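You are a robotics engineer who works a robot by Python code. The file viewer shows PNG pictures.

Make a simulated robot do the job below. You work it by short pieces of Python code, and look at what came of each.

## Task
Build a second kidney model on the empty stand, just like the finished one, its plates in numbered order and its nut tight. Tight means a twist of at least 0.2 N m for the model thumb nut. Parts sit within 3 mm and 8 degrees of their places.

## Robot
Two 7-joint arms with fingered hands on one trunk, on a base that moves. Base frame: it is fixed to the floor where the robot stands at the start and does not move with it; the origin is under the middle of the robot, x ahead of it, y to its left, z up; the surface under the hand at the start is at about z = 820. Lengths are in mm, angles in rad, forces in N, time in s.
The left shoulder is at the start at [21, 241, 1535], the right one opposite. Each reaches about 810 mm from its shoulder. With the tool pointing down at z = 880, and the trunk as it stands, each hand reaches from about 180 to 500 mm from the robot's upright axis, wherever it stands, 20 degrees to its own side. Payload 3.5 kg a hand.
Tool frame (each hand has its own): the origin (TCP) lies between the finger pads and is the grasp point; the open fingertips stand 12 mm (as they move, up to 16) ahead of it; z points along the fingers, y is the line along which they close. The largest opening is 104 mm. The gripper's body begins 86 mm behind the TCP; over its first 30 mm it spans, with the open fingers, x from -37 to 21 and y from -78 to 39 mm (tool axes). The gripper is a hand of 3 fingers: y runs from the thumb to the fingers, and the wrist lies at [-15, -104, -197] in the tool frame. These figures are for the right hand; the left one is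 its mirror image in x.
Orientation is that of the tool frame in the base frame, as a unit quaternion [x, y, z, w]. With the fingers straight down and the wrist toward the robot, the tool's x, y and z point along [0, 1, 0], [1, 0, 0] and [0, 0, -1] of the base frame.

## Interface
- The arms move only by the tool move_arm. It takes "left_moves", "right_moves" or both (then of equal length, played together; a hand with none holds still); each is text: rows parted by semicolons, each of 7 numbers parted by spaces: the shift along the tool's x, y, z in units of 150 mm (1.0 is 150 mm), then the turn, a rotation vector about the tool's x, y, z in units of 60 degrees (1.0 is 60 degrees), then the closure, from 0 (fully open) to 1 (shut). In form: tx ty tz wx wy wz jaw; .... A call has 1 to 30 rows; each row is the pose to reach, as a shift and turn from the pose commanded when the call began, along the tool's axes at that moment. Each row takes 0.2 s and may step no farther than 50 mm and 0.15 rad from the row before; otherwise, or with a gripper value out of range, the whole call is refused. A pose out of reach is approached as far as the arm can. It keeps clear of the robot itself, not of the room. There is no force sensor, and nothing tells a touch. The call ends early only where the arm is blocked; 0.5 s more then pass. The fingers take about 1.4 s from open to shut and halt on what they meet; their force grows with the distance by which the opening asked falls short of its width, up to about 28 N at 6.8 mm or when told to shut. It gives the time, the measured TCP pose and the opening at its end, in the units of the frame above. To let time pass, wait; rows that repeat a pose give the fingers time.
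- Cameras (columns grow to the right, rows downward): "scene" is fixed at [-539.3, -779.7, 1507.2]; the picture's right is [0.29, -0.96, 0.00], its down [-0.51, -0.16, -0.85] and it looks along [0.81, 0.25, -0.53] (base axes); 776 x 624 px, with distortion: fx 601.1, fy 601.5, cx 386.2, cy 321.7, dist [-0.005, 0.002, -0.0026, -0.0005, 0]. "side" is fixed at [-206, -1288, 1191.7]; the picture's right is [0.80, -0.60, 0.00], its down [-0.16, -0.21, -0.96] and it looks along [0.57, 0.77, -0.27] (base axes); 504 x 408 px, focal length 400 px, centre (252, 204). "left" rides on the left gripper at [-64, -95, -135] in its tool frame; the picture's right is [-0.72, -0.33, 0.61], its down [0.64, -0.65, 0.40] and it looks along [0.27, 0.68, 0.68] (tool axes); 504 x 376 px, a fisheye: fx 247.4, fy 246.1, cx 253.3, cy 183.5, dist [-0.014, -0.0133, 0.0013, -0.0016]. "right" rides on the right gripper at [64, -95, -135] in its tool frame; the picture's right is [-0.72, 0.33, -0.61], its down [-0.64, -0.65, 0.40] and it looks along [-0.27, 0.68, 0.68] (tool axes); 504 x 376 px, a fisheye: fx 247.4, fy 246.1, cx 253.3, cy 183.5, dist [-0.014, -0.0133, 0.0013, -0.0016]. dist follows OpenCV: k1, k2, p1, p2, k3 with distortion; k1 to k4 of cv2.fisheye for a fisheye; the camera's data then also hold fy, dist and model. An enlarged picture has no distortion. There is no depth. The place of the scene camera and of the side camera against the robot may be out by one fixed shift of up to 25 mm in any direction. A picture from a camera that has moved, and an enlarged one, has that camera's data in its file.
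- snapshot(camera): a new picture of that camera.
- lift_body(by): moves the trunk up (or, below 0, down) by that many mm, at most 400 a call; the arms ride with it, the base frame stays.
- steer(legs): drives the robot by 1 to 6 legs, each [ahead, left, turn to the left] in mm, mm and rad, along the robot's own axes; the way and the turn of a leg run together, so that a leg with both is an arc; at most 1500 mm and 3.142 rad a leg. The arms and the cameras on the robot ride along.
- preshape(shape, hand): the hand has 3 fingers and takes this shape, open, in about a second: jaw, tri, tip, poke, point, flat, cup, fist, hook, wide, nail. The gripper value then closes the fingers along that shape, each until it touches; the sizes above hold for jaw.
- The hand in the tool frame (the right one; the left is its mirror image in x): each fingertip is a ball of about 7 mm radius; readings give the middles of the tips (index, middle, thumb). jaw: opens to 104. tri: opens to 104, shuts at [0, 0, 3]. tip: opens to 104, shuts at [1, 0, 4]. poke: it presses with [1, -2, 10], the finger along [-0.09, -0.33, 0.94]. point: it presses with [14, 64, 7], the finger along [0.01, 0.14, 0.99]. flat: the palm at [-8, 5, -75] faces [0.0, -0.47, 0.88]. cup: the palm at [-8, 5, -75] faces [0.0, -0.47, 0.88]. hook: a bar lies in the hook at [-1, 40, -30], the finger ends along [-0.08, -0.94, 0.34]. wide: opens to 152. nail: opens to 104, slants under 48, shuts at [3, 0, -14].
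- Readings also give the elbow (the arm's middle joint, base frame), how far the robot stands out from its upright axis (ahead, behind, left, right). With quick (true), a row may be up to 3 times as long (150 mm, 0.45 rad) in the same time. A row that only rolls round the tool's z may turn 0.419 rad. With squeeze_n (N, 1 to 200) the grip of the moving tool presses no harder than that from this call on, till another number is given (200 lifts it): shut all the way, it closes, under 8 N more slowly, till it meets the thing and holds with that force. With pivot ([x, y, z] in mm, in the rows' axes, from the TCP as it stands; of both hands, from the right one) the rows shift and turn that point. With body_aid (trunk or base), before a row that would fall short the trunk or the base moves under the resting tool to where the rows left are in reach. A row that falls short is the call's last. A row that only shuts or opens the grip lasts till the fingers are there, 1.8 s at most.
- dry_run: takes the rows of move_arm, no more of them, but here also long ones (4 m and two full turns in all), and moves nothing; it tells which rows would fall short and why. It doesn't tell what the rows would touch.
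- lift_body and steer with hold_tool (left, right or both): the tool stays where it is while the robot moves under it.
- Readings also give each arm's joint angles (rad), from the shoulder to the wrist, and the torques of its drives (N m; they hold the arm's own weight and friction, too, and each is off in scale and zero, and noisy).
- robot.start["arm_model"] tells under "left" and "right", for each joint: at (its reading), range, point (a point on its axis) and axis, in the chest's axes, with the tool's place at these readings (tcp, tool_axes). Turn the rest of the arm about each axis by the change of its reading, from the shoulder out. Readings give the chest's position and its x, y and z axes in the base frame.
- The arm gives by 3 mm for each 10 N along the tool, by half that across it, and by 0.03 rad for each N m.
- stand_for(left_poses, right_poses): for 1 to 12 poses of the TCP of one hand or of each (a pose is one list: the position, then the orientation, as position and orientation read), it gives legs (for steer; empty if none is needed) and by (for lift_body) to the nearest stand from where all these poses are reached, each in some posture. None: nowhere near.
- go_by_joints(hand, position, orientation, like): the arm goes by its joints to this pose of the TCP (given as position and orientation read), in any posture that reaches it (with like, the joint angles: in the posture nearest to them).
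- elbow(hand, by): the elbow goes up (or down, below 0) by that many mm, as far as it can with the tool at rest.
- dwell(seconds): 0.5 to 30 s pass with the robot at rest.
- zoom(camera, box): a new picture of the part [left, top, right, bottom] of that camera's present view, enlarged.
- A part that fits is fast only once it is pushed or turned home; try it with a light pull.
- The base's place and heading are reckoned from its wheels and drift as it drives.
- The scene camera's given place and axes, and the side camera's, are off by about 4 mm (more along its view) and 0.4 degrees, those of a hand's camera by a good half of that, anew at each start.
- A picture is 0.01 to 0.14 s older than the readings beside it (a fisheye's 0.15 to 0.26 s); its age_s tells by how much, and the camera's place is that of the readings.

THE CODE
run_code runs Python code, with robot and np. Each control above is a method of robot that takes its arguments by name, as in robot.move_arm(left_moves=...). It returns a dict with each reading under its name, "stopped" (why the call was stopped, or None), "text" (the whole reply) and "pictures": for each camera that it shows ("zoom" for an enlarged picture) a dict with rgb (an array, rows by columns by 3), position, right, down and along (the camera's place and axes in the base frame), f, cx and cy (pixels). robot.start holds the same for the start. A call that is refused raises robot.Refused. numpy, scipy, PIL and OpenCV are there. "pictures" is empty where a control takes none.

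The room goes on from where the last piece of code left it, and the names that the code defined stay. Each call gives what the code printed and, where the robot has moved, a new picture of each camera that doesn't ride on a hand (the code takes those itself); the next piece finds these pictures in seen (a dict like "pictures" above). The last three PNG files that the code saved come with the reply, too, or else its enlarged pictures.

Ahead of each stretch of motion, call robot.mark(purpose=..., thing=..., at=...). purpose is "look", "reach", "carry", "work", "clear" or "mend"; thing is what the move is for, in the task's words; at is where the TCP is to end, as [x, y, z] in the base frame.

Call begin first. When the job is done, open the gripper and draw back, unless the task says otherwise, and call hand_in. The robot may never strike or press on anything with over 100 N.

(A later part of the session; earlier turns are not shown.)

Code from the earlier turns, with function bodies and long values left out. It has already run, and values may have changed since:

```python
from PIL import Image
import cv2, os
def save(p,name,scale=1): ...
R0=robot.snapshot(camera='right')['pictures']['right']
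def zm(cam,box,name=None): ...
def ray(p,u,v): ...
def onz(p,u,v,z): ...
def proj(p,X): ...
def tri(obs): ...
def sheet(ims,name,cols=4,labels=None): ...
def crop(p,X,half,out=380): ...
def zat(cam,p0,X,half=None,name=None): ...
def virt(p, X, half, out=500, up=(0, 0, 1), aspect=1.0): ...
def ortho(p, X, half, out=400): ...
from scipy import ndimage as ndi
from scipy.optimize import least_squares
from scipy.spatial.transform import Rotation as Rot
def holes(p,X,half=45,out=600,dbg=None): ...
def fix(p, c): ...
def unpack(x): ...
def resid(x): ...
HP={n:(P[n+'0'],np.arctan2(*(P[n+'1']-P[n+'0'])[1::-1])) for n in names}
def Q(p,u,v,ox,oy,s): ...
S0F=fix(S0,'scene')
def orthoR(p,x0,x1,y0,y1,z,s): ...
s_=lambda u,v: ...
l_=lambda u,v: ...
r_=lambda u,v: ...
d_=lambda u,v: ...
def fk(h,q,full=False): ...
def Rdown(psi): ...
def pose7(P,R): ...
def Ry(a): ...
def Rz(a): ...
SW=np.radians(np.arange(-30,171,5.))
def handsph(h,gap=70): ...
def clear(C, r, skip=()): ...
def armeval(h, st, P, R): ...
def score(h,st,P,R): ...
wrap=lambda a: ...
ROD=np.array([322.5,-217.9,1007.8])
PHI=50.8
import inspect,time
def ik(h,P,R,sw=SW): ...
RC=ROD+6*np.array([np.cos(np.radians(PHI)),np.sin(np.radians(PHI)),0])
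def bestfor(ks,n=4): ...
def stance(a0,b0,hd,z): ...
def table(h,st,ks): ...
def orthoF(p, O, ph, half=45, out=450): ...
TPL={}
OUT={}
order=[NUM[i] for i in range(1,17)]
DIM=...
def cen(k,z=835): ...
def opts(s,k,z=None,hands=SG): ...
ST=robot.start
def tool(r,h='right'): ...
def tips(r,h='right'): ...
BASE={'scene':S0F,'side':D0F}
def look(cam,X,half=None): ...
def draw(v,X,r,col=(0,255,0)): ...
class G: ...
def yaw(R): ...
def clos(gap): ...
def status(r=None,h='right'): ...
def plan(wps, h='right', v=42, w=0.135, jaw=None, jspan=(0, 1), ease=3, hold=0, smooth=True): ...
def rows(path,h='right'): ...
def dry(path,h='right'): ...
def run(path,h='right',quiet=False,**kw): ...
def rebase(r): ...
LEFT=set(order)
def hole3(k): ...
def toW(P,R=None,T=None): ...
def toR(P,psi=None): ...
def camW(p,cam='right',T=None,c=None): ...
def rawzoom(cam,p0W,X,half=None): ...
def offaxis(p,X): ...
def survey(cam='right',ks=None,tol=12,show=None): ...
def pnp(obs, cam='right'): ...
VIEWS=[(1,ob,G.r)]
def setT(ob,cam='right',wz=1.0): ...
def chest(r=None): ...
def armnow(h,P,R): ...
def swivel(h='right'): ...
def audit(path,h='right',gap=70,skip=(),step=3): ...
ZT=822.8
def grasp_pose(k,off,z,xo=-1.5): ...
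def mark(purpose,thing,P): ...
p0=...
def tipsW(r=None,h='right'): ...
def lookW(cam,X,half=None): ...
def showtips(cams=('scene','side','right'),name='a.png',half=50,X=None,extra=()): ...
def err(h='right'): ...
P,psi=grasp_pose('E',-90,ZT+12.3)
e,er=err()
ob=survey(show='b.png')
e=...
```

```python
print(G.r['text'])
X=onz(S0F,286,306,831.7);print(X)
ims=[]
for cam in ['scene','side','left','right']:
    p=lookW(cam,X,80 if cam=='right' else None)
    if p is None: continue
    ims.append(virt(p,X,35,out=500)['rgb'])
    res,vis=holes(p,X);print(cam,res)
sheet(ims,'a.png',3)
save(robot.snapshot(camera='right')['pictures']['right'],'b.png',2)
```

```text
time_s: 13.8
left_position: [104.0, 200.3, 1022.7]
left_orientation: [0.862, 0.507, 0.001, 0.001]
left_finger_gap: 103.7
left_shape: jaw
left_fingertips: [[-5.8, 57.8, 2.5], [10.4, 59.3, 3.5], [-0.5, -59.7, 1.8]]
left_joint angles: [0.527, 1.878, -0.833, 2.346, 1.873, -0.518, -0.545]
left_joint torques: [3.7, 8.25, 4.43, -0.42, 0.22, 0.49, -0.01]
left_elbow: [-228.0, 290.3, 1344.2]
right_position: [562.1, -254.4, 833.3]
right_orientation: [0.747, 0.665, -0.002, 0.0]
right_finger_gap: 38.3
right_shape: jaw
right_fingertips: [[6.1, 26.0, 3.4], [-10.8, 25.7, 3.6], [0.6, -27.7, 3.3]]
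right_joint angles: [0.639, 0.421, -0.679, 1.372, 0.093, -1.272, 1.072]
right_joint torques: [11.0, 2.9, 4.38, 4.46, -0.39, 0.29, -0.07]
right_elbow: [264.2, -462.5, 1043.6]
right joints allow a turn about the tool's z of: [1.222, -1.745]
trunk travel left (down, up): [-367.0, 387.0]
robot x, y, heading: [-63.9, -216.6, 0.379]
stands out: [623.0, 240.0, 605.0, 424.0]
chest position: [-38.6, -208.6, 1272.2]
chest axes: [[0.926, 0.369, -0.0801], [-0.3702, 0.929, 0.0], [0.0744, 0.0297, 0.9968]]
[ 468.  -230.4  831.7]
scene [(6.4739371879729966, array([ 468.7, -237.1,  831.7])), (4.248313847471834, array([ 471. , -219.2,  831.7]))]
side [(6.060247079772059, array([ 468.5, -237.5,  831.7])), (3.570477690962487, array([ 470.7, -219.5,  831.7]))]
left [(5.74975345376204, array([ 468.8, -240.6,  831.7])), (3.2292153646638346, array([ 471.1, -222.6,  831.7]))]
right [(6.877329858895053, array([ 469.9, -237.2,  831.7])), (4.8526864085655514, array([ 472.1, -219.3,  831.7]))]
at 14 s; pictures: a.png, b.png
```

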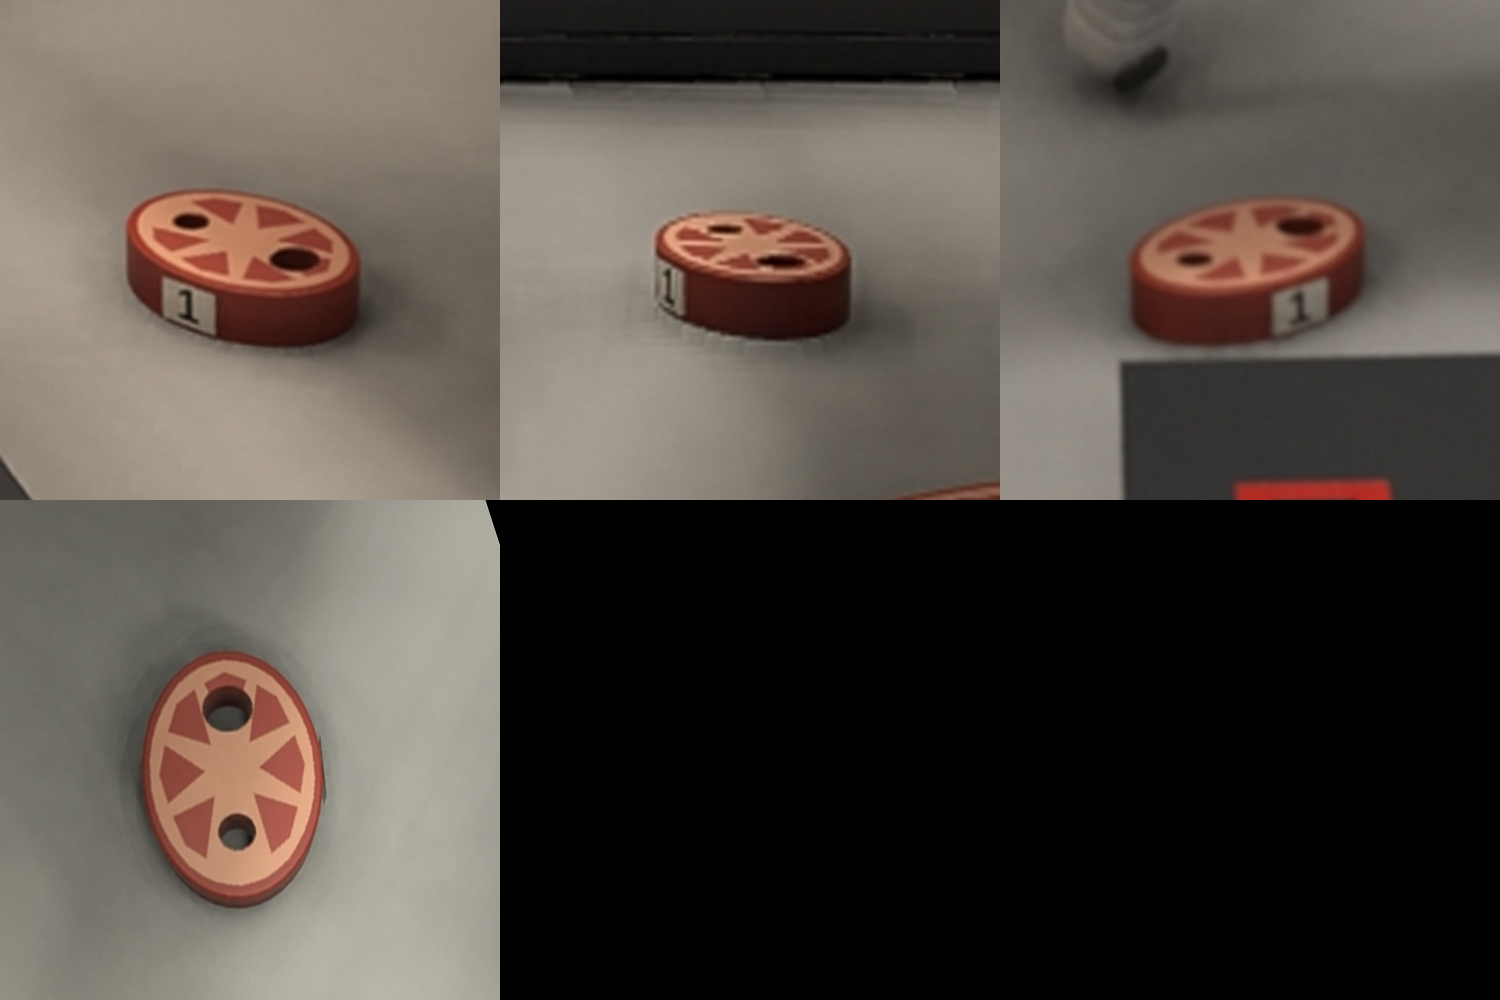

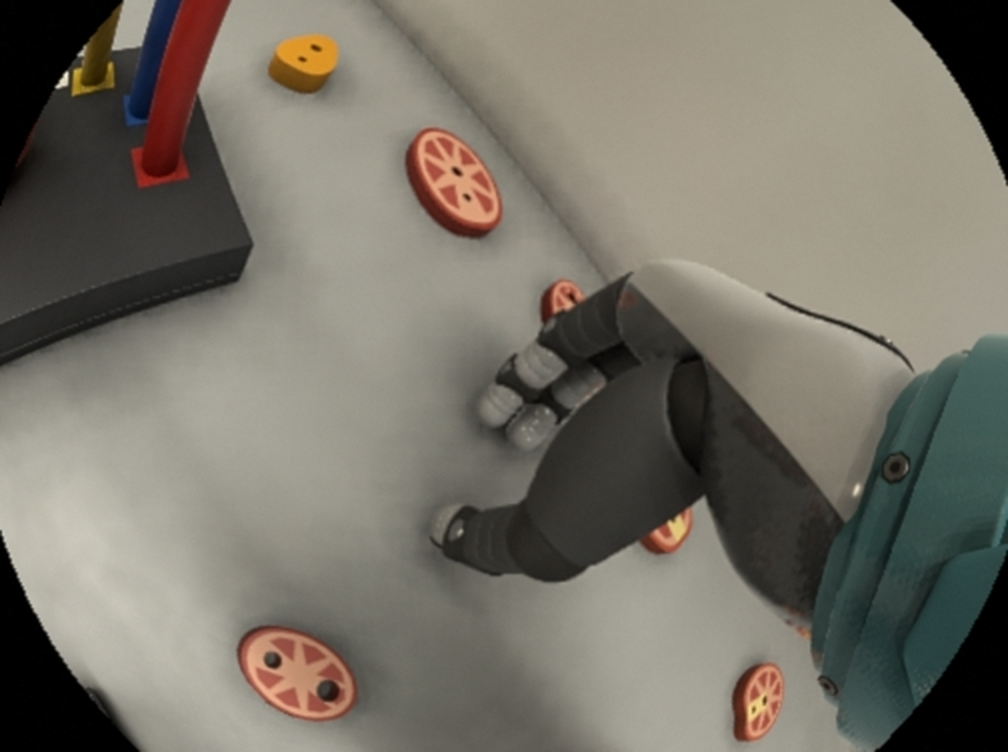

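```python
HP['E']=(np.array([468.7,-237.2,831.7]),np.radians(82.7))
def check_all(cam='scene'):
    o=[]
    for k in order:
        if k not in LEFT: continue
        X=cen(k,HP[k][0][2]);res,vis=holes(look(cam,X),X)
        o.append('%s:%s'%(k,'%.1f'%np.linalg.norm(res[0][1]-HP[k][0]) if len(res)==2 else '?'))
    print(cam,' '.join(o))
check_all('scene');check_all('side')
def scorenow(P,psi,h='right'):
    Pr,ps=toR(P,psi);a=armnow(h,Pr,Rdown(ps))
    if a is None: return -1,None
    s=np.minimum(np.minimum(a['mg']*100,a['cl']),577-a['d']);i=np.argmax(s);return s[i],np.degrees(SW[i])
def tablenow(ks,h='right',YS=np.arange(-135,226,15)):
    c,r=handsph(h);print('      '+''.join('%4d'%y for y in YS))
    def line(n,Ps,skip=()):
        print('%-6s'%n+''.join((lambda s:'%4d'%s if s>0 else '   .')(min(min(scorenow(P,y,h)[0],clear(P+c@Rdown(y).T,r,skip)) for P in Ps)) for y in YS))
    line('rod',[np.r_[RC[:2],zz] for zz in (1030,975)],('rod','guide'))
    for k in ks: line(k,[cen(k)])
tablenow(order[:6])
```

```text
scene E:0.1 M:0.1 N:0.0 B:? O:0.2 F:? A:? H:0.1 K:0.0 G:0.1 C:? L:0.1 I:0.2 J:0.1 D:? cap:0.2
side E:0.4 M:0.1 N:0.1 B:0.1 O:0.1 F:0.0 A:0.1 H:0.1 K:0.1 G:? C:? L:0.1 I:0.2 J:0.1 D:0.1 cap:0.2
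      -135-120-105 -90 -75 -60 -45 -30 -15   0  15  30  45  60  75  90 105 120 135 150 165 180 195 210 225
rod     39  36  25  13   1   .   4  20  16   7   2   .   1   6  14  24  35  46  58  68  61  56  48  45  39
E        .   .   .  14  10  15  25   7   .   0   1   .  17  45  75  86  62  39  17   .   .   .   .   .   .
M       15  19  17  13  12  13  15  20  19  17  21  29  36  29  25  23  20  15  16  12   9  18  18  10  15
N       29  41  41  44  54  54  53  55  58  64  62  54  50  42  29  21  19  21   9   .   1  11  19  28  29
B        .   .   .   .   .   .  10  21  32  38  45  46  36  30  29  34  35  29  11   .   .   .   .   .   .
O        .   2   .   .   7   .   1  28  41  41  37  13   .   .   .   .   .   .   .   .   .   .   .   .   .
F        .   .   .   .   7  31  34  34  32  33  36  42  48  25   1   .   .   .   .   .   .   .   .   .   .
at 14 s; pictures: 190_zoom.png, 191_zoom.png, 192_zoom.png
```

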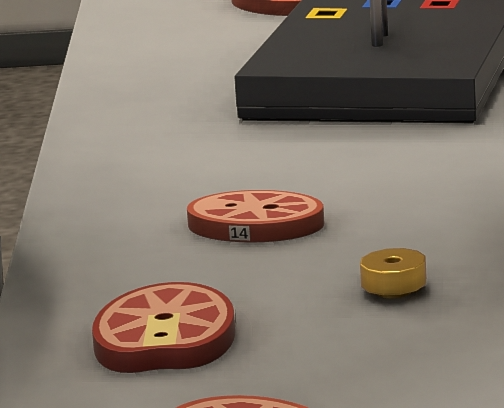

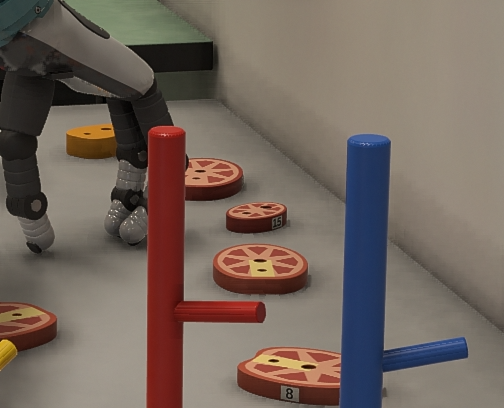

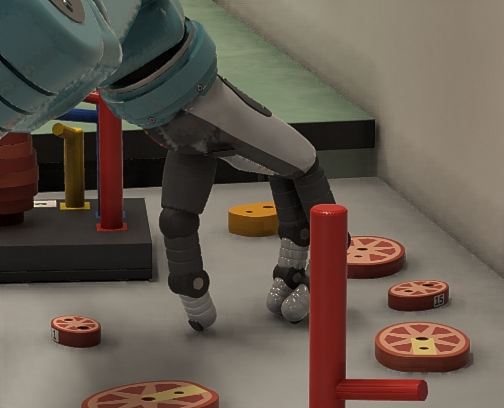

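```python
G.vchest=None
def chest(r=None):
    if G.vchest is not None: return G.vchest
    r=r or G.r;return np.array(r['chest position']),np.array(r['chest axes']).T
def vchest(z,base=None):
    x,y,th=base or G.r['robot x, y, heading'];f=(1534-z)/262
    return np.array([x+27*f*np.cos(th),y+27*f*np.sin(th),z]),Rz(th)@Ry(0.08*f)
for z in (1340,1380):
    G.vchest=vchest(z);print(z);tablenow(order[:6])
G.vchest=None
P,psi=grasp_pose('E',0,ZT+40,xo=-2)
pl=plan([([548,-252,872],8),(P+[25,-5,12],psi-22),(P,psi)],jaw=clos(54),jspan=(0,.6),hold=1);audit(pl,step=2);print(dry(pl))
```

```text
1340
      -135-120-105 -90 -75 -60 -45 -30 -15   0  15  30  45  60  75  90 105 120 135 150 165 180 195 210 225
rod     41  36  25  11   .   .   7  21  25  17  11   9  11  16  24  34  44  56  67  77  71  62  54  49  41
E        .   .   .   .  10  15  25   7   .   0   1   .  17  45  66  44  21   .   .   .   .   .   .   .   .
M       44  34  26  21  15  14  16  20  23  24  28  33  40  39  35  33  32  28  27  19  20  26  38  41  44
N       39  41  41  44  54  56  56  56  61  67  62  42  23   7   .   .   .   .   .   4  20  29  35  30  39
B        .   .   .   .   .   .   .   9  23  35  45  49  41  32  30  36  33  10   .   .   .   .   .   .   .
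O        .   2   .   .   7   .   1  28  41  24   2   .   .   .   .   .   .   .   .   .   .   .   .   .   .
F        .   .   .   .   .   .  12  28  32  33  36  25   8   .   .   .   .   .   .   .   .   .   .   .   .
1380
      -135-120-105 -90 -75 -60 -45 -30 -15   0  15  30  45  60  75  90 105 120 135 150 165 180 195 210 225
rod     45  34  20   7   .   .  10  23  33  25  20  18  20  25  32  42  53  64  75  84  73  64  55  48  45
E        .   .   .   .   .   9  25   7   .   0   1   .  17  45  38  17   .   .   .   .   .   .   .   .   .
M       41  36  31  24  22  19  17  21  24  30  32  38  44  46  42  39  38  34  27  21  30  27  36  43  41
N       39  41  41  44  54  58  57  60  63  59  38  18   0   .   .   .   .   .   .   .   .  13  33  30  39
B        .   .   .   .   .   .   .   .   6  26  37  46  44  34  32  25   6   .   .   .   .   .   .   .   .
O        .   .   .   .   7   .   1  28  20   0   .   .   .   .   .   .   .   .   .   .   .   .   .   .   .
F        .   .   .   .   .   .   .   1  11  13   9   .   .   .   .   .   .   .   .   .   .   .   .   .   .
swivel now 45.0
0 [ 560. -254.  842.] psi -4 hand 89 d 478 | limits ok (-30.0, 135.0) clear ok (-30.0, 135.0)
2 [ 548. -252.  872.] psi 8 hand 83 d 450 | limits ok (-30.0, 135.0) clear ok (-30.0, 135.0)
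4 [ 532. -246.  873.] psi 23 hand 64 d 441 | limits ok (-30.0, 130.0) clear ok (-30.0, 130.0)
6 [ 516. -237.  873.] psi 38 hand 58 d 439 | limits ok (-30.0, 130.0) clear ok (-30.0, 130.0)
8 [ 500. -229.  874.] psi 53 hand 60 d 442 | limits ok (-30.0, 130.0) clear ok (-30.0, 130.0)
10 [ 484. -224.  872.] psi 68 hand 73 d 450 | limits ok (-30.0, 130.0) clear ok (-30.0, 130.0)
12 [ 469. -221.  864.] psi 80 hand 87 d 461 | limits ok (-30.0, 130.0) clear ok (-30.0, 130.0)
14 [ 467. -221.  862.] psi 83 hand 90 d 463 | limits ok (-30.0, 130.0) clear ok (-30.0, 130.0)
every row is in reach
right fingertips at the last pose, as now bent (base frame): [[463.0, -194.0, 857.0], [480.0, -196.0, 857.0], [463.0, -248.0, 858.0]]
at 14 s; pictures: scene, side
```

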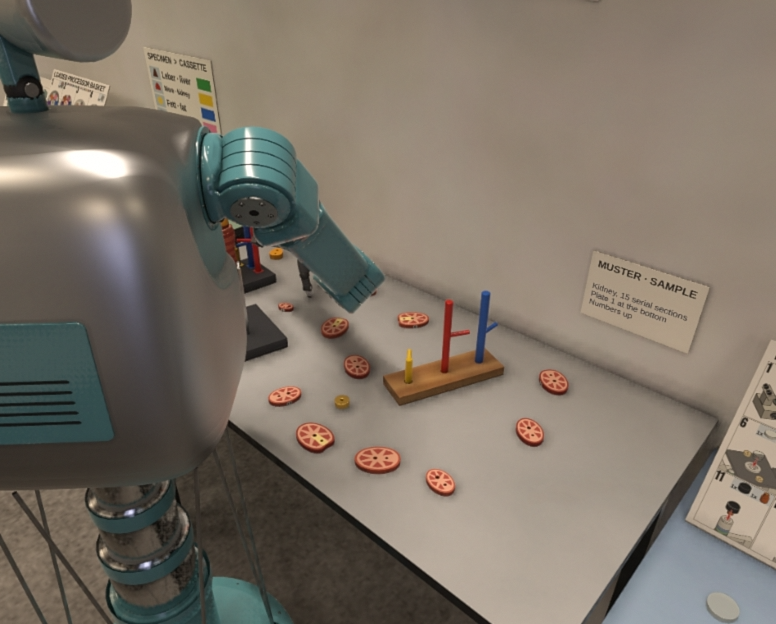

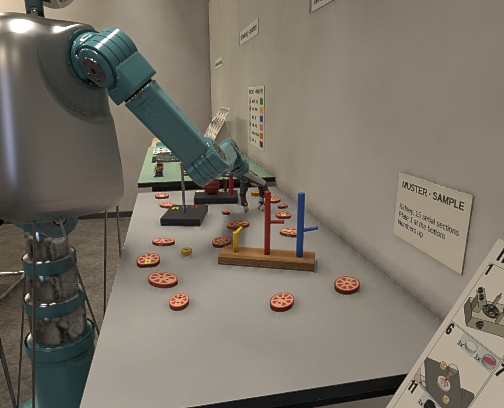

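```python
mark('mend','plate 1',P-[0,0,28])
run(pl);print(err(),'swivel',swivel())
ob=survey(show='b.png');VIEWS.append((1,ob,G.r))
for k,X,z,uv,Y in ob[::2]: print(k,Y-X)
if ob: c,dp,dr,e=pnp(ob);print(dp,dr.round(2).tolist(),e)
showtips(half=50)
```

```text
t 17.0 stop None P [ 466.2 -221.4  861.4] yaw 83.35 tilt [-0.11, 0.12] gap 52.7 tips [[6.1, 32.7, 4.4], [-10.9, 34.6, 4.0], [-0.7, -34.6, 2.7]] 
   q [0.742, 0.73, -0.888, 1.501, 1.316, -0.962, -0.642] elb [291.8, -536.2, 1095.7] chest [-38.5, -208.6, 1271.8] base [-63.9, -216.6, 0.379]
(array([-0.4, -0.8, -0.3]), array([ 0.1,  0.1, -0.1])) swivel 65.0
A [-0.9 -2.   0. ]
B [-0.1 -2.5  0. ]
C [ 0.1 -0.6  0. ]
D [ 0.7 -0.6  0. ]
E [ 1.  -1.8  0. ]
[-1.7  2.3  0.2] [-0.04, -0.04, -0.34] 0.015450901465836775
at 17 s; pictures: scene, side, b.png, a.png
```

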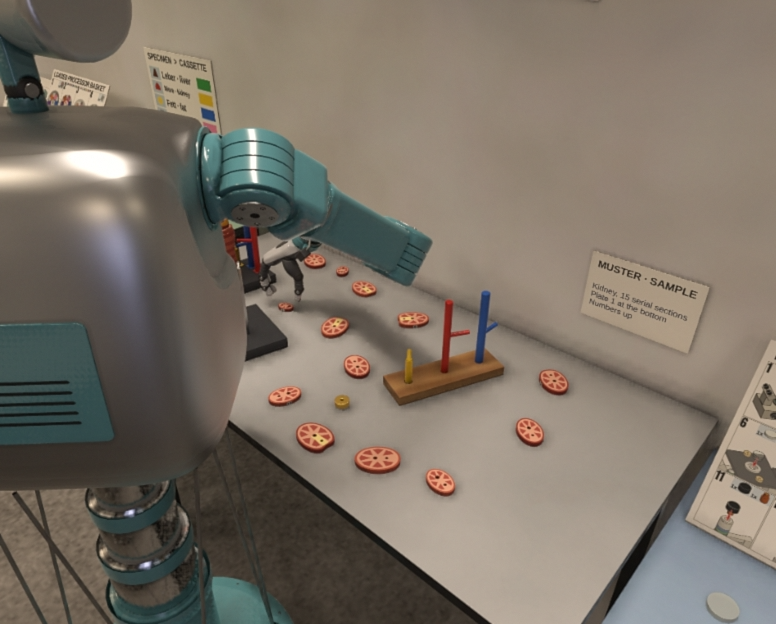

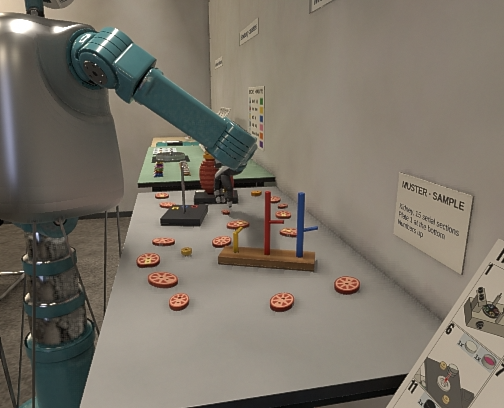

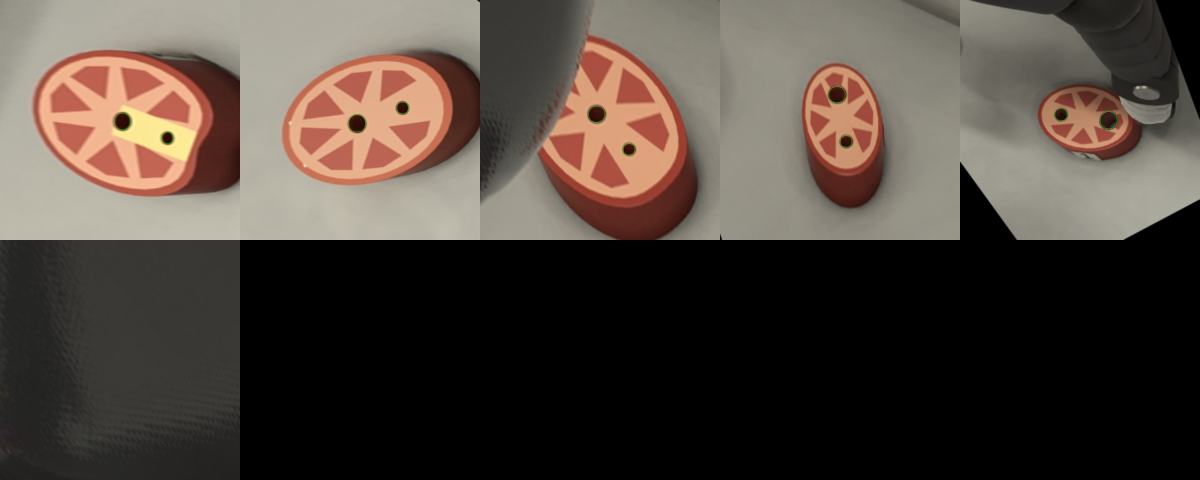

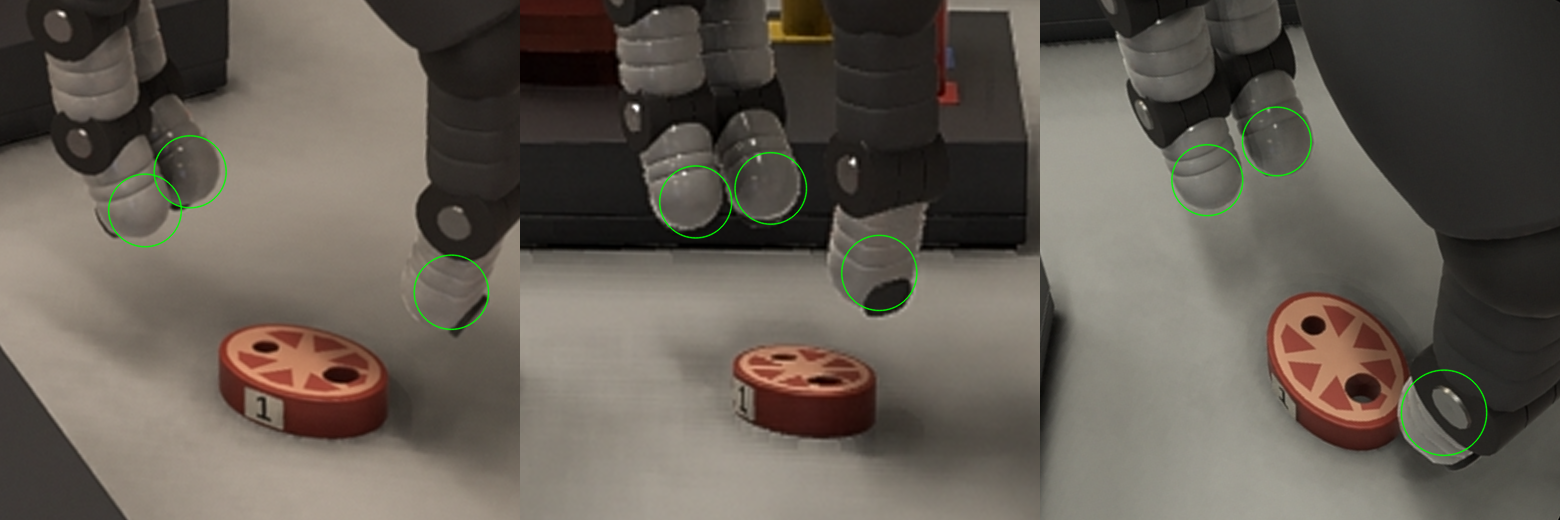

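```python
def label_view(k,p,out=(300,150)):
    P,ph=HP[k];a=np.array([np.cos(ph),np.sin(ph),0]);b=np.array([-np.sin(ph),np.cos(ph),0])
    uu,vv=np.meshgrid(np.linspace(16,-16,out[0]),np.linspace(3,-13,out[1]))
    X=P+(DIM[k][0]+uu[...,None])*a+DIM[k][2]*np.sqrt(1-(uu[...,None]/DIM[k][1])**2)*b+vv[...,None]*np.array([0,0,1])
    q=proj(p,X.reshape(-1,3)).reshape(out[1],out[0],2).astype(np.float32)
    return cv2.remap(p['rgb'],q[...,0],q[...,1],cv2.INTER_CUBIC)
setT(ob)
lab=[label_view('A',lookW('right',cen('A',828),30))]
P,psi=grasp_pose('E',0,ZT+11.0,xo=-2);e,er=err()
run(plan([(P-e,psi)],v=12,ease=2));print(err())
def grip(n=12,jaw=1.0):
    P,R=G.cmd['right'];return run([(P,R,jaw,G.psi['right'])],squeeze_n=n)
grip(12);print(err())
showtips(half=40)
sheet(lab,'b.png',1)
```

```text
setT: dp [-1.7  2.3  0.2] dr [-0.04, -0.04, -0.34] rms 0.015 n 5 T [-1.4 -3.4  1.3] -1.08
t 18.0 stop None P [ 468.2 -221.3  831.9] yaw 83.81 tilt [-0.23, 0.01] gap 52.7 tips [[6.1, 32.7, 4.4], [-10.9, 34.6, 4.0], [-0.7, -34.6, 2.7]] 
   q [0.716, 0.691, -0.895, 1.408, 1.332, -0.922, -0.731] elb [284.1, -526.3, 1081.3] chest [-38.5, -208.6, 1271.8] base [-63.9, -216.6, 0.379]
(array([ 0. ,  0.3, -0.9]), array([0. , 0.2, 0. ]))
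t 19.5 stop None P [ 467.8 -221.6  834.2] yaw 83.69 tilt [-0.12, -0.11] gap 27.5 tips [[5.5, 19.1, 4.1], [-11.3, 20.0, 4.2], [0.3, -25.0, 3.0]] 
   q [0.717, 0.691, -0.895, 1.41, 1.33, -0.922, -0.73] elb [284.1, -526.3, 1081.3] chest [-38.6, -208.6, 1271.8] base [-63.9, -216.6, 0.379]
(array([-0.4, -0. ,  1.4]), array([-0.1,  0.1, -0.1]))
at 20 s; pictures: scene, side, a.png, b.png
```

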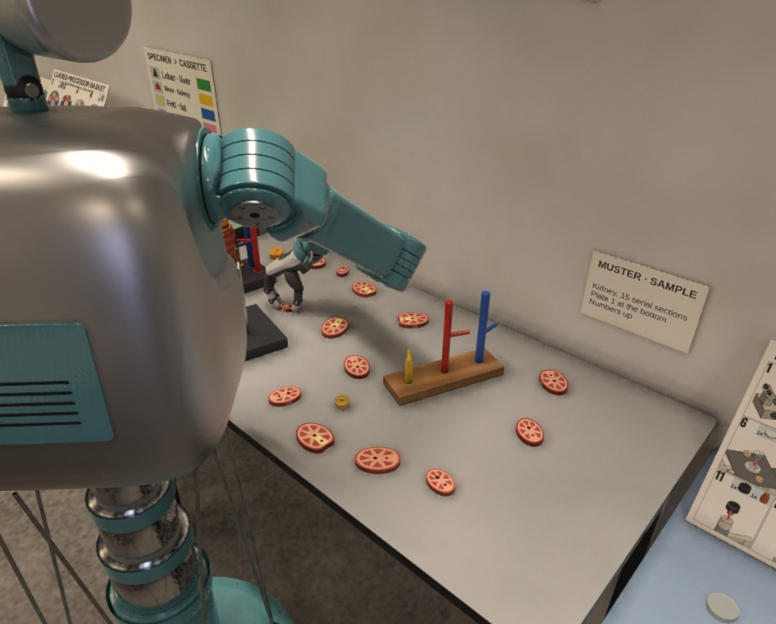

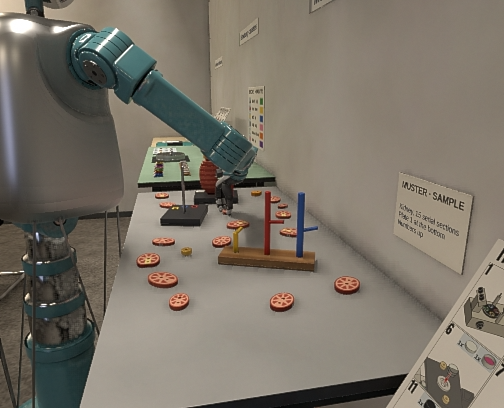

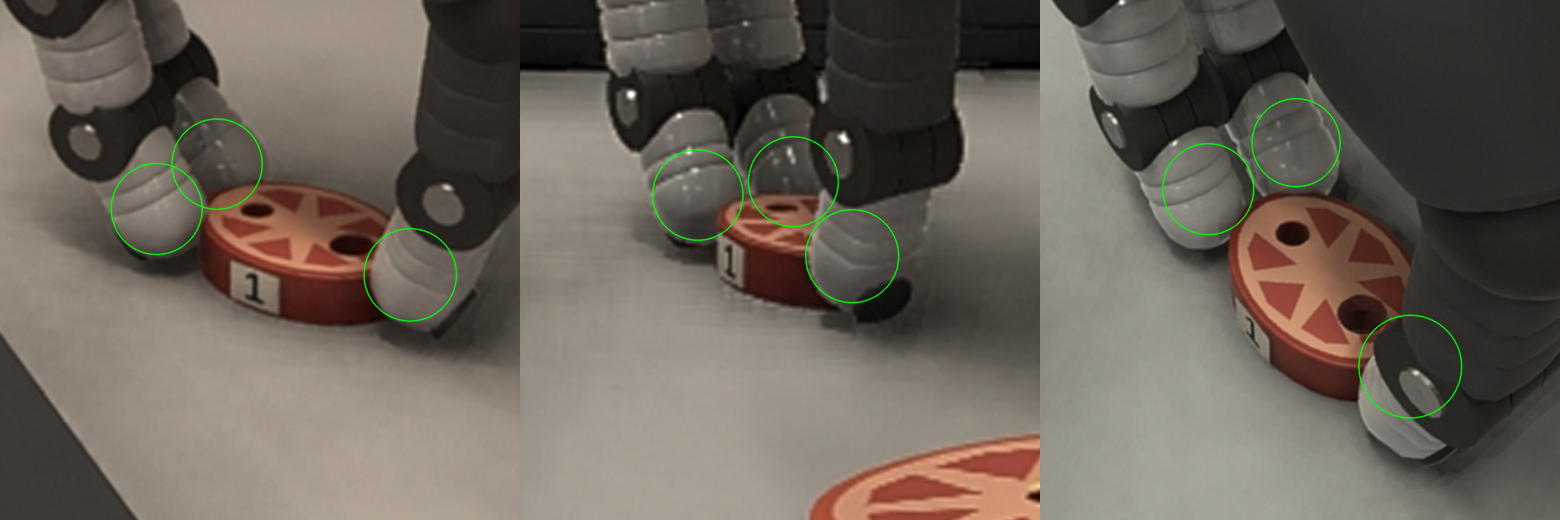

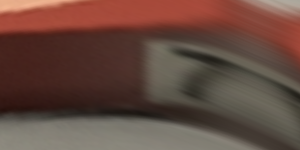

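```python
def fkW(r=None,h='right'):
    r=r or G.r;o,Rb=np.array(r['chest position']),np.array(r['chest axes']).T;T,Rt=fk(h,r[h+'_joint angles']);return o+Rb@T,Rb@Rt
def camtool(r=None):
    r=r or G.r;p=robot.snapshot(camera='right')['pictures']['right'];P,R=tool(r);return R.T@(p['position']-P),p['position']
print(camtool(),fkW()[0],tool(G.r)[0])
for s,ob_,r in VIEWS: P,R=tool(r);print(R.T@(ob_[0][2]['position']-P),fkW(r)[0]-P)
ob=survey(ks=['A','B','C','D','F','G','cap','E'])
for k,X,z,uv,Y in ob[::2]: print(k,Y-X)
c,dp,dr,e=pnp([o for o in ob if o[0]!='E']);print(dp,dr.round(2).tolist(),e)
print(G.r['right_joint torques'])
```

```text
(array([  65.2,  -95.6, -133.7]), array([ 392.8, -309.2,  968.2])) [ 467.8 -222.1  832.5] [ 467.8 -221.6  834.2]
[  64.5  -94.9 -136.2] [-1.4 -0.7 -0.8]
[  63.   -93.8 -135.7] [ 0.3  0.5 -0.2]
A [-0.4 -1.   0. ]
B [-1.  -0.5  0. ]
D [-4.3 -1.6  0. ]
[ 2.9 -0.2  0.7] [-0.04, -0.01, 0.35] 0.003549704208968908
[10.12, 4.23, 5.39, 2.87, 0.29, 0.4, -0.06]
at 20 s; pictures: 222_zoom.png, 223_zoom.png, 224_zoom.png
```

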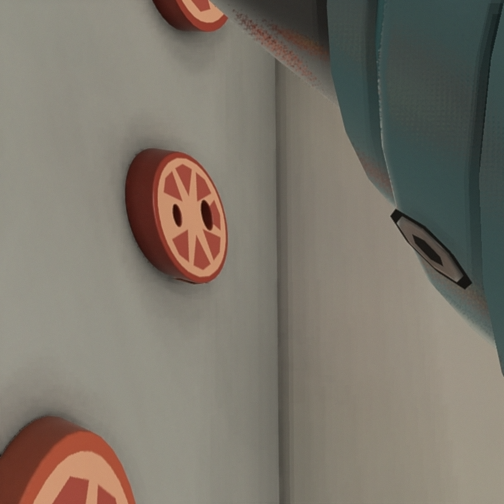

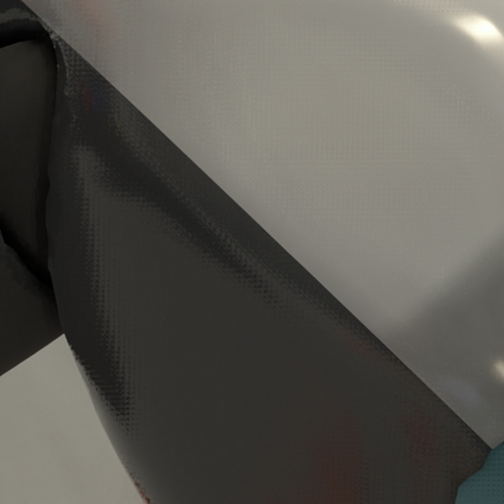

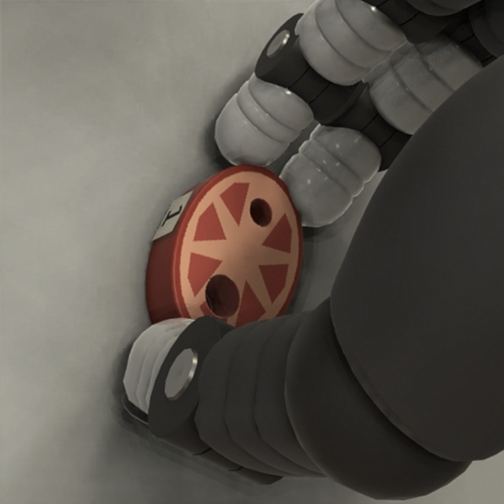

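```python
def Mof(p): 
    M=np.array([p['right'],p['down'],p['along']],float).T;U,_,Vt=np.linalg.svd(M);return U@Vt
def withpose(p,o,M):
    q=dict(p);q['position']=np.array(o,float);q['right'],q['down'],q['along']=M.T;return q
Ms=[tool(ST)[1].T@Mof(R0)]+[tool(r)[1].T@Mof(o[0][2]) for s,o,r in VIEWS]+[tool(G.r)[1].T@Mof(ob[0][2])]
M0=Rot.from_matrix(Ms).mean().as_matrix();print([np.degrees(Rot.from_matrix(m@M0.T).as_rotvec()).round(2).tolist() for m in Ms])
def camfit(obs,o,M):
    def pose(c): return o+c[:3],Rot.from_rotvec(c[3:]).as_matrix()@M
    def f(c):
        oo,MM=pose(c);r=[]
        for k,X,z,uv,_ in obs:
            d=MM@np.array([(uv[0]-z['cx'])/z['f'],(uv[1]-z['cy'])/z['f'],1]);d/=np.linalg.norm(d);r+=list(np.cross(d,X-oo)/0.07)
        return np.r_[r,c[:3]/2.5,c[3:]/0.006]
    s=least_squares(f,np.zeros(6),x_scale=[1,1,1,.003,.003,.003],loss='soft_l1')
    return pose(s.x)+(np.sqrt(np.mean(f(s.x)[:-6]**2))*0.07,np.sqrt(np.diag(np.linalg.inv(s.jac.T@s.jac))))
LOG=[]
def logview(st,obs,r):
    p=camW(obs[0][2]);o,M,e,sd=camfit(obs,p['position'],Mof(p));Pf,Rf=fkW(r);P,R=tool(r)
    LOG.append((st,(P+2*Pf)/3,Rot.from_matrix([R,Rf]).mean().as_matrix(),o,M))
p=fix(R0,'right');Pf,Rf=fkW(ST);LOG.append((0,(tool(ST)[0]+2*Pf)/3,Rot.from_matrix([tool(ST)[1],Rf]).mean().as_matrix(),p['position'],Mof(p)))
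for s,o,r in VIEWS: logview(s,o,r)
logview(1,[o for o in ob if o[0]!='E'],G.r)
def handeye():
    sts=sorted({l[0] for l in LOG})
    def f(x):
        t=np.array([64,-95,-135.])+x[:3];M=Rot.from_rotvec(x[3:6]).as_matrix()@M0;r=list(x[:3]/2)+list(x[3:6]/0.004)+[(x[6]-1.2)/0.4]
        for s,P,R,o,Mw in LOG:
            a=x[7+3*sts.index(s):][:3];Pw,Rw=toW(P,R,np.array([a[0],a[1],x[6],a[2]]))
            r+=list((Pw+Rw@t-o)/0.5)+list(Rot.from_matrix(Rw@M@Mw.T).as_rotvec()/0.0015)
        return np.array(r)
    s=least_squares(f,np.zeros(7+3*len(sts)),x_scale='jac');x=s.x
    G.ct=np.array([64,-95,-135.])+x[:3];G.cM=Rot.from_rotvec(x[3:6]).as_matrix()@M0
    a=x[-3:];G.T=np.array([a[0],a[1],x[6],a[2]])
    r=f(x)[7:].reshape(-1,6)*[.5,.5,.5,.086,.086,.086]
    print('cam in tool',G.ct,np.degrees(x[3:6]).round(2).tolist(),'T',G.T[:3],round(np.degrees(a[2]),2),'rms',np.sqrt((r**2).mean(0)).round(2).tolist(),'last',r[-1].round(2).tolist())
handeye()
def toolcam(p): return withpose(p,G.ct,G.cM)
from scipy.ndimage import map_coordinates
def feat(im,sig):
    g=cv2.GaussianBlur(im.astype(np.float32),(0,0),sig);R,Gc,B=g[...,0],g[...,1],g[...,2]
    return Gc/(R+1),(R-B)/(R+1),R
def tplpts(k):
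    f,sat,R=feat(TPL[k],1.2);uu,vv=np.meshgrid(np.arange(450),np.arange(450));a=(uu-225)*.2;b=-(vv-225)*.2
    c,L,W=DIM[k];m=ndi.binary_dilation(OUT[k],iterations=6)&((((a-c)/(L+1.2))**2+(b/(W-.6))**2)<1)&ndi.binary_erosion(ndi.binary_fill_holes(sat>0.3),iterations=5)
    m&=(np.hypot(a,b)>4.3)&(np.hypot(a-18,b)>3.3)&(uu%2==0)&(vv%2==0)
    return np.c_[a[m],b[m],np.zeros(m.sum())],f[m]
def fitplate(k,p,O,Rp,prior=(5,5,2,.05,.05,.2),sigs=(0.9,0.25)):
    # p: picture with pose in some frame; O,Rp: start guess of the part's frame there
    Xs,fv=tplpts(k);x=np.r_[np.zeros(6),1,0];mmpx=np.linalg.norm(O-p['position'])/p['f']
    pose=lambda x:(O+Rp@x[:3],Rp@Rot.from_rotvec(x[3:6]).as_matrix())
    for sg in sigs:
        F,sat,R=feat(p['rgb'],sg/mmpx);_,s2,R2=feat(p['rgb'],1.5)
        good=ndi.distance_transform_edt(np.pad((s2>0.27)&(R2>70),1))[1:-1,1:-1]*mmpx>0.5+sg
        for it in range(2):
            o,Rr=pose(x);uv=proj(p,o+Xs@Rr.T);ok=map_coordinates(good.astype(np.uint8),[uv[:,1],uv[:,0]],order=0,cval=0)>0
            def f(x):
                o,Rr=pose(x);uv=proj(p,o+Xs[ok]@Rr.T)
                return np.r_[(map_coordinates(F,[uv[:,1],uv[:,0]],order=1,mode='nearest')-(x[6]*(fv[ok]-.55)+.55+x[7]))/0.06,x[:6]/np.array(prior)]
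            s=least_squares(f,x,x_scale=[1,1,1,.03,.03,.03,1,.1],diff_step=None,jac=lambda x:np.stack([(f(x+d)-f(x-d))/(2*d.sum()) for d in np.diag([.05,.05,.05,.002,.002,.002,.01,.01])],1),loss='soft_l1',max_nfev=25);x=s.x
    o,Rr=pose(x);return o,Rr,np.sqrt(np.mean(f(x)[:-6]**2))*0.06,ok.mean()
def ring(im,p,O,Rr,r,col=(0,255,0)):
    t=np.linspace(0,2*np.pi,48);q=proj(p,O+np.c_[r*np.cos(t),r*np.sin(t),0*t]@Rr.T)
    cv2.polylines(im,[(q*16).astype(np.int32)],True,col,1,cv2.LINE_AA,4)
def inhand(k,O=None,Rp=None,name=None,**kw):
    O=G.hO if O is None else O;Rp=G.hR if Rp is None else Rp
    p0=toolcam(robot.snapshot(camera='right')['pictures']['right']);C=O+Rp[:,0]*DIM[k][0]
    z=toolcam(zat('right',p0,C,max(42,DIM[k][1]*1.75)));G.hz=z
    o,Rr,e,fr=fitplate(k,z,O,Rp,**kw);G.hO,G.hR=o,Rr
    print('in hand',k,'O',o.round(2).tolist(),'dir %.2f'%np.degrees(np.arctan2(Rr[1,0],Rr[0,0])),'tilt',np.degrees(Rr[:2,2]).round(2).tolist(),'rms %.3f seen %.2f'%(e,fr))
    im=z['rgb'].copy();ring(im,z,o,Rr,3.5);ring(im,z,o+18*Rr[:,0],Rr,2.5);G.him=im
    if name: Image.fromarray(im).resize((1008,1008),Image.LANCZOS).save(name)
def guess(k):
    Pw,Rw=toW(*G.cmd['right']);G.hO=Rw.T@(HP[k][0]-Pw);G.hR=Rw.T@Rz(HP[k][1])
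guess('E');print(G.hO);t0=time.time();inhand('E',name='a.png');print(time.time()-t0)
```

```text
[[-0.06, -0.13, -0.06], [0.01, 0.06, 0.13], [0.13, 0.04, -0.09], [-0.07, 0.02, 0.03]]
cam in tool [  64.4  -93.8 -137.1] [-0.11, -0.04, 0.04] T [-0.8 -4.9  1.3] -0.68 rms [0.19, 0.24, 0.5, 0.06, 0.04, 0.05] last [-0.23, 0.32, 0.08, -0.03, 0.02, -0.06]
[-1.5 -9.2  2.4]
in hand E O [-1.97, -12.04, 2.11] dir 90.67 tilt [0.02, -0.1] rms 0.014 seen 0.82
5.2795538902282715
at 20 s; pictures: a.png
```

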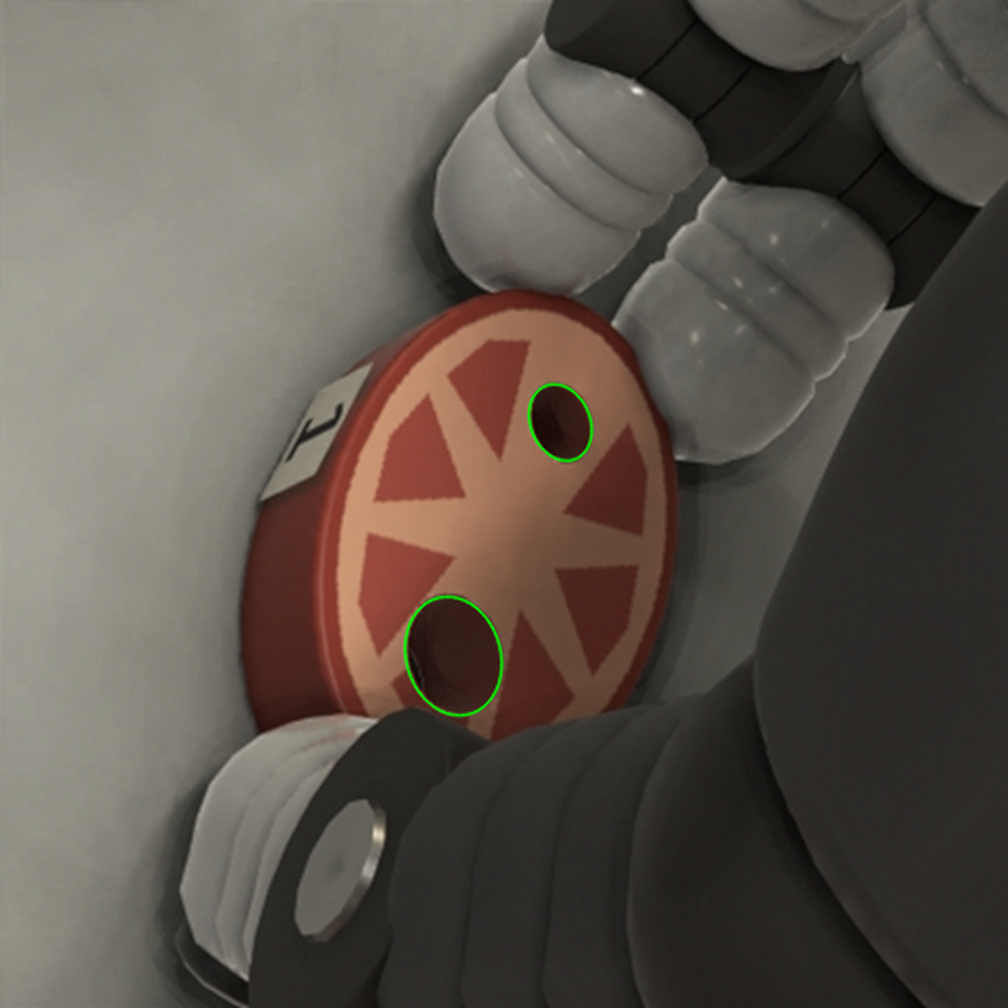

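```python
LEFT.discard('E')
G.rod=ROD.copy();G.phi=PHI
def place_pose(ztop,near=None,level=True):
    # tool pose (command frame) that puts the held part's big hole on the main rod, its top face at ztop
    Rw=Rz(np.radians(G.phi))@G.hR.T;Pw=np.r_[G.rod[:2],ztop]-Rw@G.hO
    Rr=Rz(-G.T[3])@Rw;psi=yaw(Rr);near=G.psi['right'] if near is None else near;psi=near+wrap(psi-near)
    tl=np.degrees(Rot.from_matrix(Rr@Rdown(psi).T).as_rotvec()[:2])
    return toR(Pw),psi,tl
hv=place_pose(1022.5);print(hv)
mark('carry','plate 1',hv[0]-[0,0,62])
c0=G.cmd['right']
r=robot.lift_body(by=80);G.r=r;status(r);print(r['chest axes'],fkW()[0])
G.cmd['right']=(c0[0]+[0,0,80],c0[1]);print(err())
inhand('E')
```

```text
(array([ 328.1, -202.6, 1023.3]), 52.153348576629014, array([-0.1,  0.1]))
t 21.1 stop None P [ 467.4 -222.1  910.9] yaw 83.69 tilt [-0.24, -0.1] gap 26.0 tips [[6.1, 18.2, 4.9], [-11.1, 19.3, 4.7], [-0.4, -24.0, 3.0]] 
   q [0.616, 0.581, -0.703, 1.333, 1.236, -1.038, -0.81] elb [260.0, -505.1, 1145.8] chest [-51.2, -213.3, 1352.5] base [-63.9, -216.6, 0.379]
[[0.9282, 0.3699, -0.0407], [-0.3702, 0.929, 0.0], [0.0378, 0.0151, 0.9992]] [ 467.  -221.6  911.7]
(array([-0.8, -0.5, -1.9]), array([-0.1,  0.2, -0.1]))
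in hand E O [-2.37, -11.28, 3.01] dir 91.60 tilt [-0.37, -3.44] rms 0.013 seen 0.73
at 21 s; pictures: scene, side, 229_zoom.png
```

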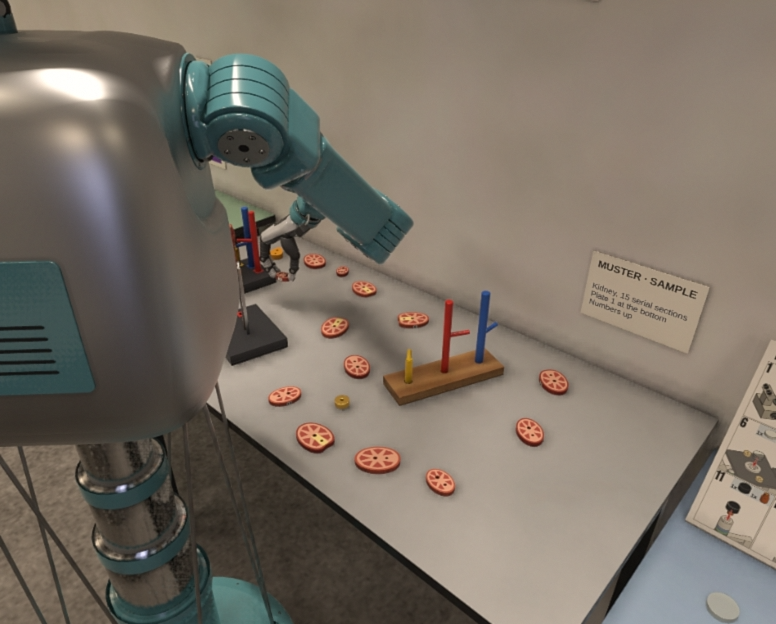

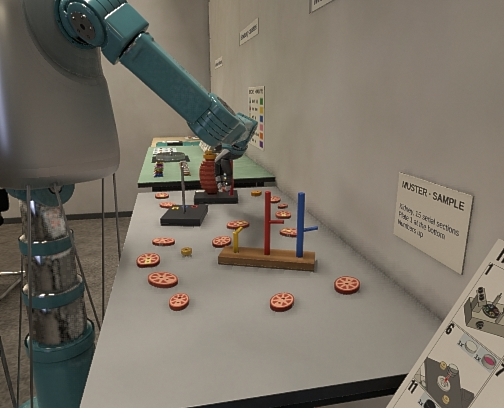

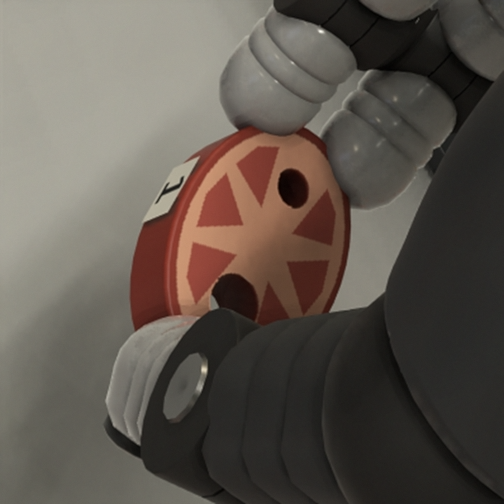

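```python
hv=place_pose(1023.5);print(hv)
pl=plan([([448,-218,1005],74),([385,-208,1042],60,hv[2]*.7),hv],v=36,hold=1);audit(pl,gap=30,step=2);print(dry(pl))
```

```text
(array([ 327.2, -202.7, 1024.5]), 53.05937492948823, array([-3. ,  1.8]))
swivel now 55.0
0 [ 468. -222.  924.] psi 83 hand 101 d 484 | limits ok (-30.0, 130.0) clear ok (-30.0, 130.0)
2 [ 459. -220.  978.] psi 78 hand 110 d 445 | limits ok (-30.0, 130.0) clear ok (-30.0, 130.0)
4 [ 421. -213. 1030.] psi 66 hand 82 d 379 | limits ok (-25.0, 125.0) clear ok (-25.0, 125.0)
6 [ 357. -205. 1038.] psi 56 hand 29 d 315 | limits ok (-20.0, 125.0) clear ok (-20.0, 125.0)
8 [ 327. -203. 1025.] psi 53 hand 10 d 295 | limits ok (-20.0, 125.0) clear ok (-20.0, 125.0)
9 [ 327. -203. 1025.] psi 53 hand 10 d 295 | limits ok (-20.0, 125.0) clear ok (-20.0, 125.0)
every row is in reach
right fingertips at the last pose, as now bent (base frame): [[332.0, -185.0, 1019.0], [347.0, -194.0, 1019.0], [312.0, -222.0, 1023.0]]
at 21 s; pictures: scene, side
```

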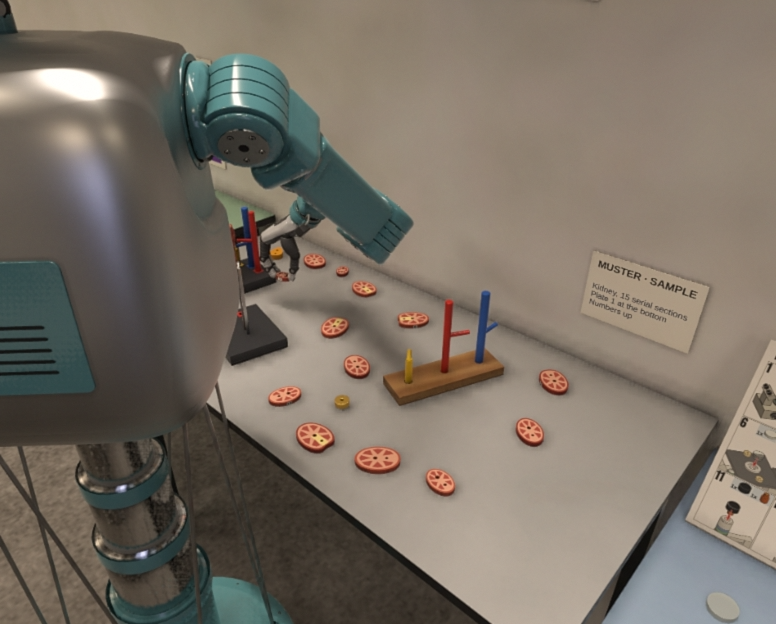

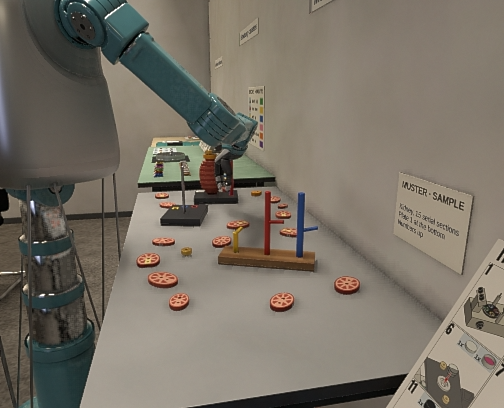

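```python
_camW=camW
def camW(p,cam='right',T=None,c=None):
    if cam!='right': return _camW(p,cam,T,c)
    Pw,Rw=toW(*G.cmd['right']);return withpose(p,Pw+Rw@G.ct,Rw@G.cM)
run(pl);print(err(),fkW()[0]-G.cmd['right'][0])
inhand('E')
ob=survey(show='b.png')
p0=robot.snapshot(camera='right')['pictures']['right'];pw=camW(p0)
o,M,e,sd=camfit(ob,pw['position'],Mof(pw));print(o-pw['position'],np.degrees(Rot.from_matrix(M@Mof(pw).T).as_rotvec()).round(2).tolist(),e,sd[:3].round(2).tolist(),[x[0] for x in ob[::2]])
save(p0,'a.png',2)
Rw=M@G.cM.T;Pw=o-Rw@G.ct;print('hole',(Pw+Rw@G.hO).round(2).tolist(),'guide',(Pw+Rw@(G.hO+18*G.hR[:,0])).round(2).tolist())
z=withpose(zat('right',withpose(p0,o,M),[328,-211,940],75),o,M);im=z['rgb'].copy()
for (x,y,zt,r_) in [(322.5,-217.9,1007.8,3),(333.9,-203.9,990.4,2)]:
    for zz in list(np.arange(846.4,zt,20))+[zt]: ring(im,z,np.array([x,y,zz]),np.eye(3),r_)
Image.fromarray(im).resize((1008,1008),Image.LANCZOS).save('c.png')
```

```text
t 23.5 stop None P [ 325.1 -203.  1025.3] yaw 53.01 tilt [-1.78, -2.79] gap 0.0 tips [[6.0, 2.9, 4.3], [-11.5, 0.9, 3.8], [-1.0, -3.6, 2.0]] 
   q [0.456, 0.661, -0.744, 2.283, 0.56, -1.477, 0.483] elb [227.0, -544.9, 1129.6] chest [-51.6, -213.5, 1352.6] base [-63.9, -216.6, 0.379]
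(array([-2.1, -0.3,  0.8]), array([ 0.2,  0. , -0. ])) [-2.   0.6  0.6]
in hand E O [-3.78, -12.05, 3.3] dir 88.67 tilt [-2.6, 3.02] rms 0.053 seen 0.02
[-1.6 -0.5 -0.3] [0.07, -0.04, 0.01] 0.03427040980160651 [0.13, 0.22, 0.13] ['A', 'B', 'D', 'F', 'G']
hole [321.6, -219.65, 1023.04] guide [332.19, -205.24, 1021.05]
at 23 s; pictures: scene, side, b.png, a.png, c.png
```

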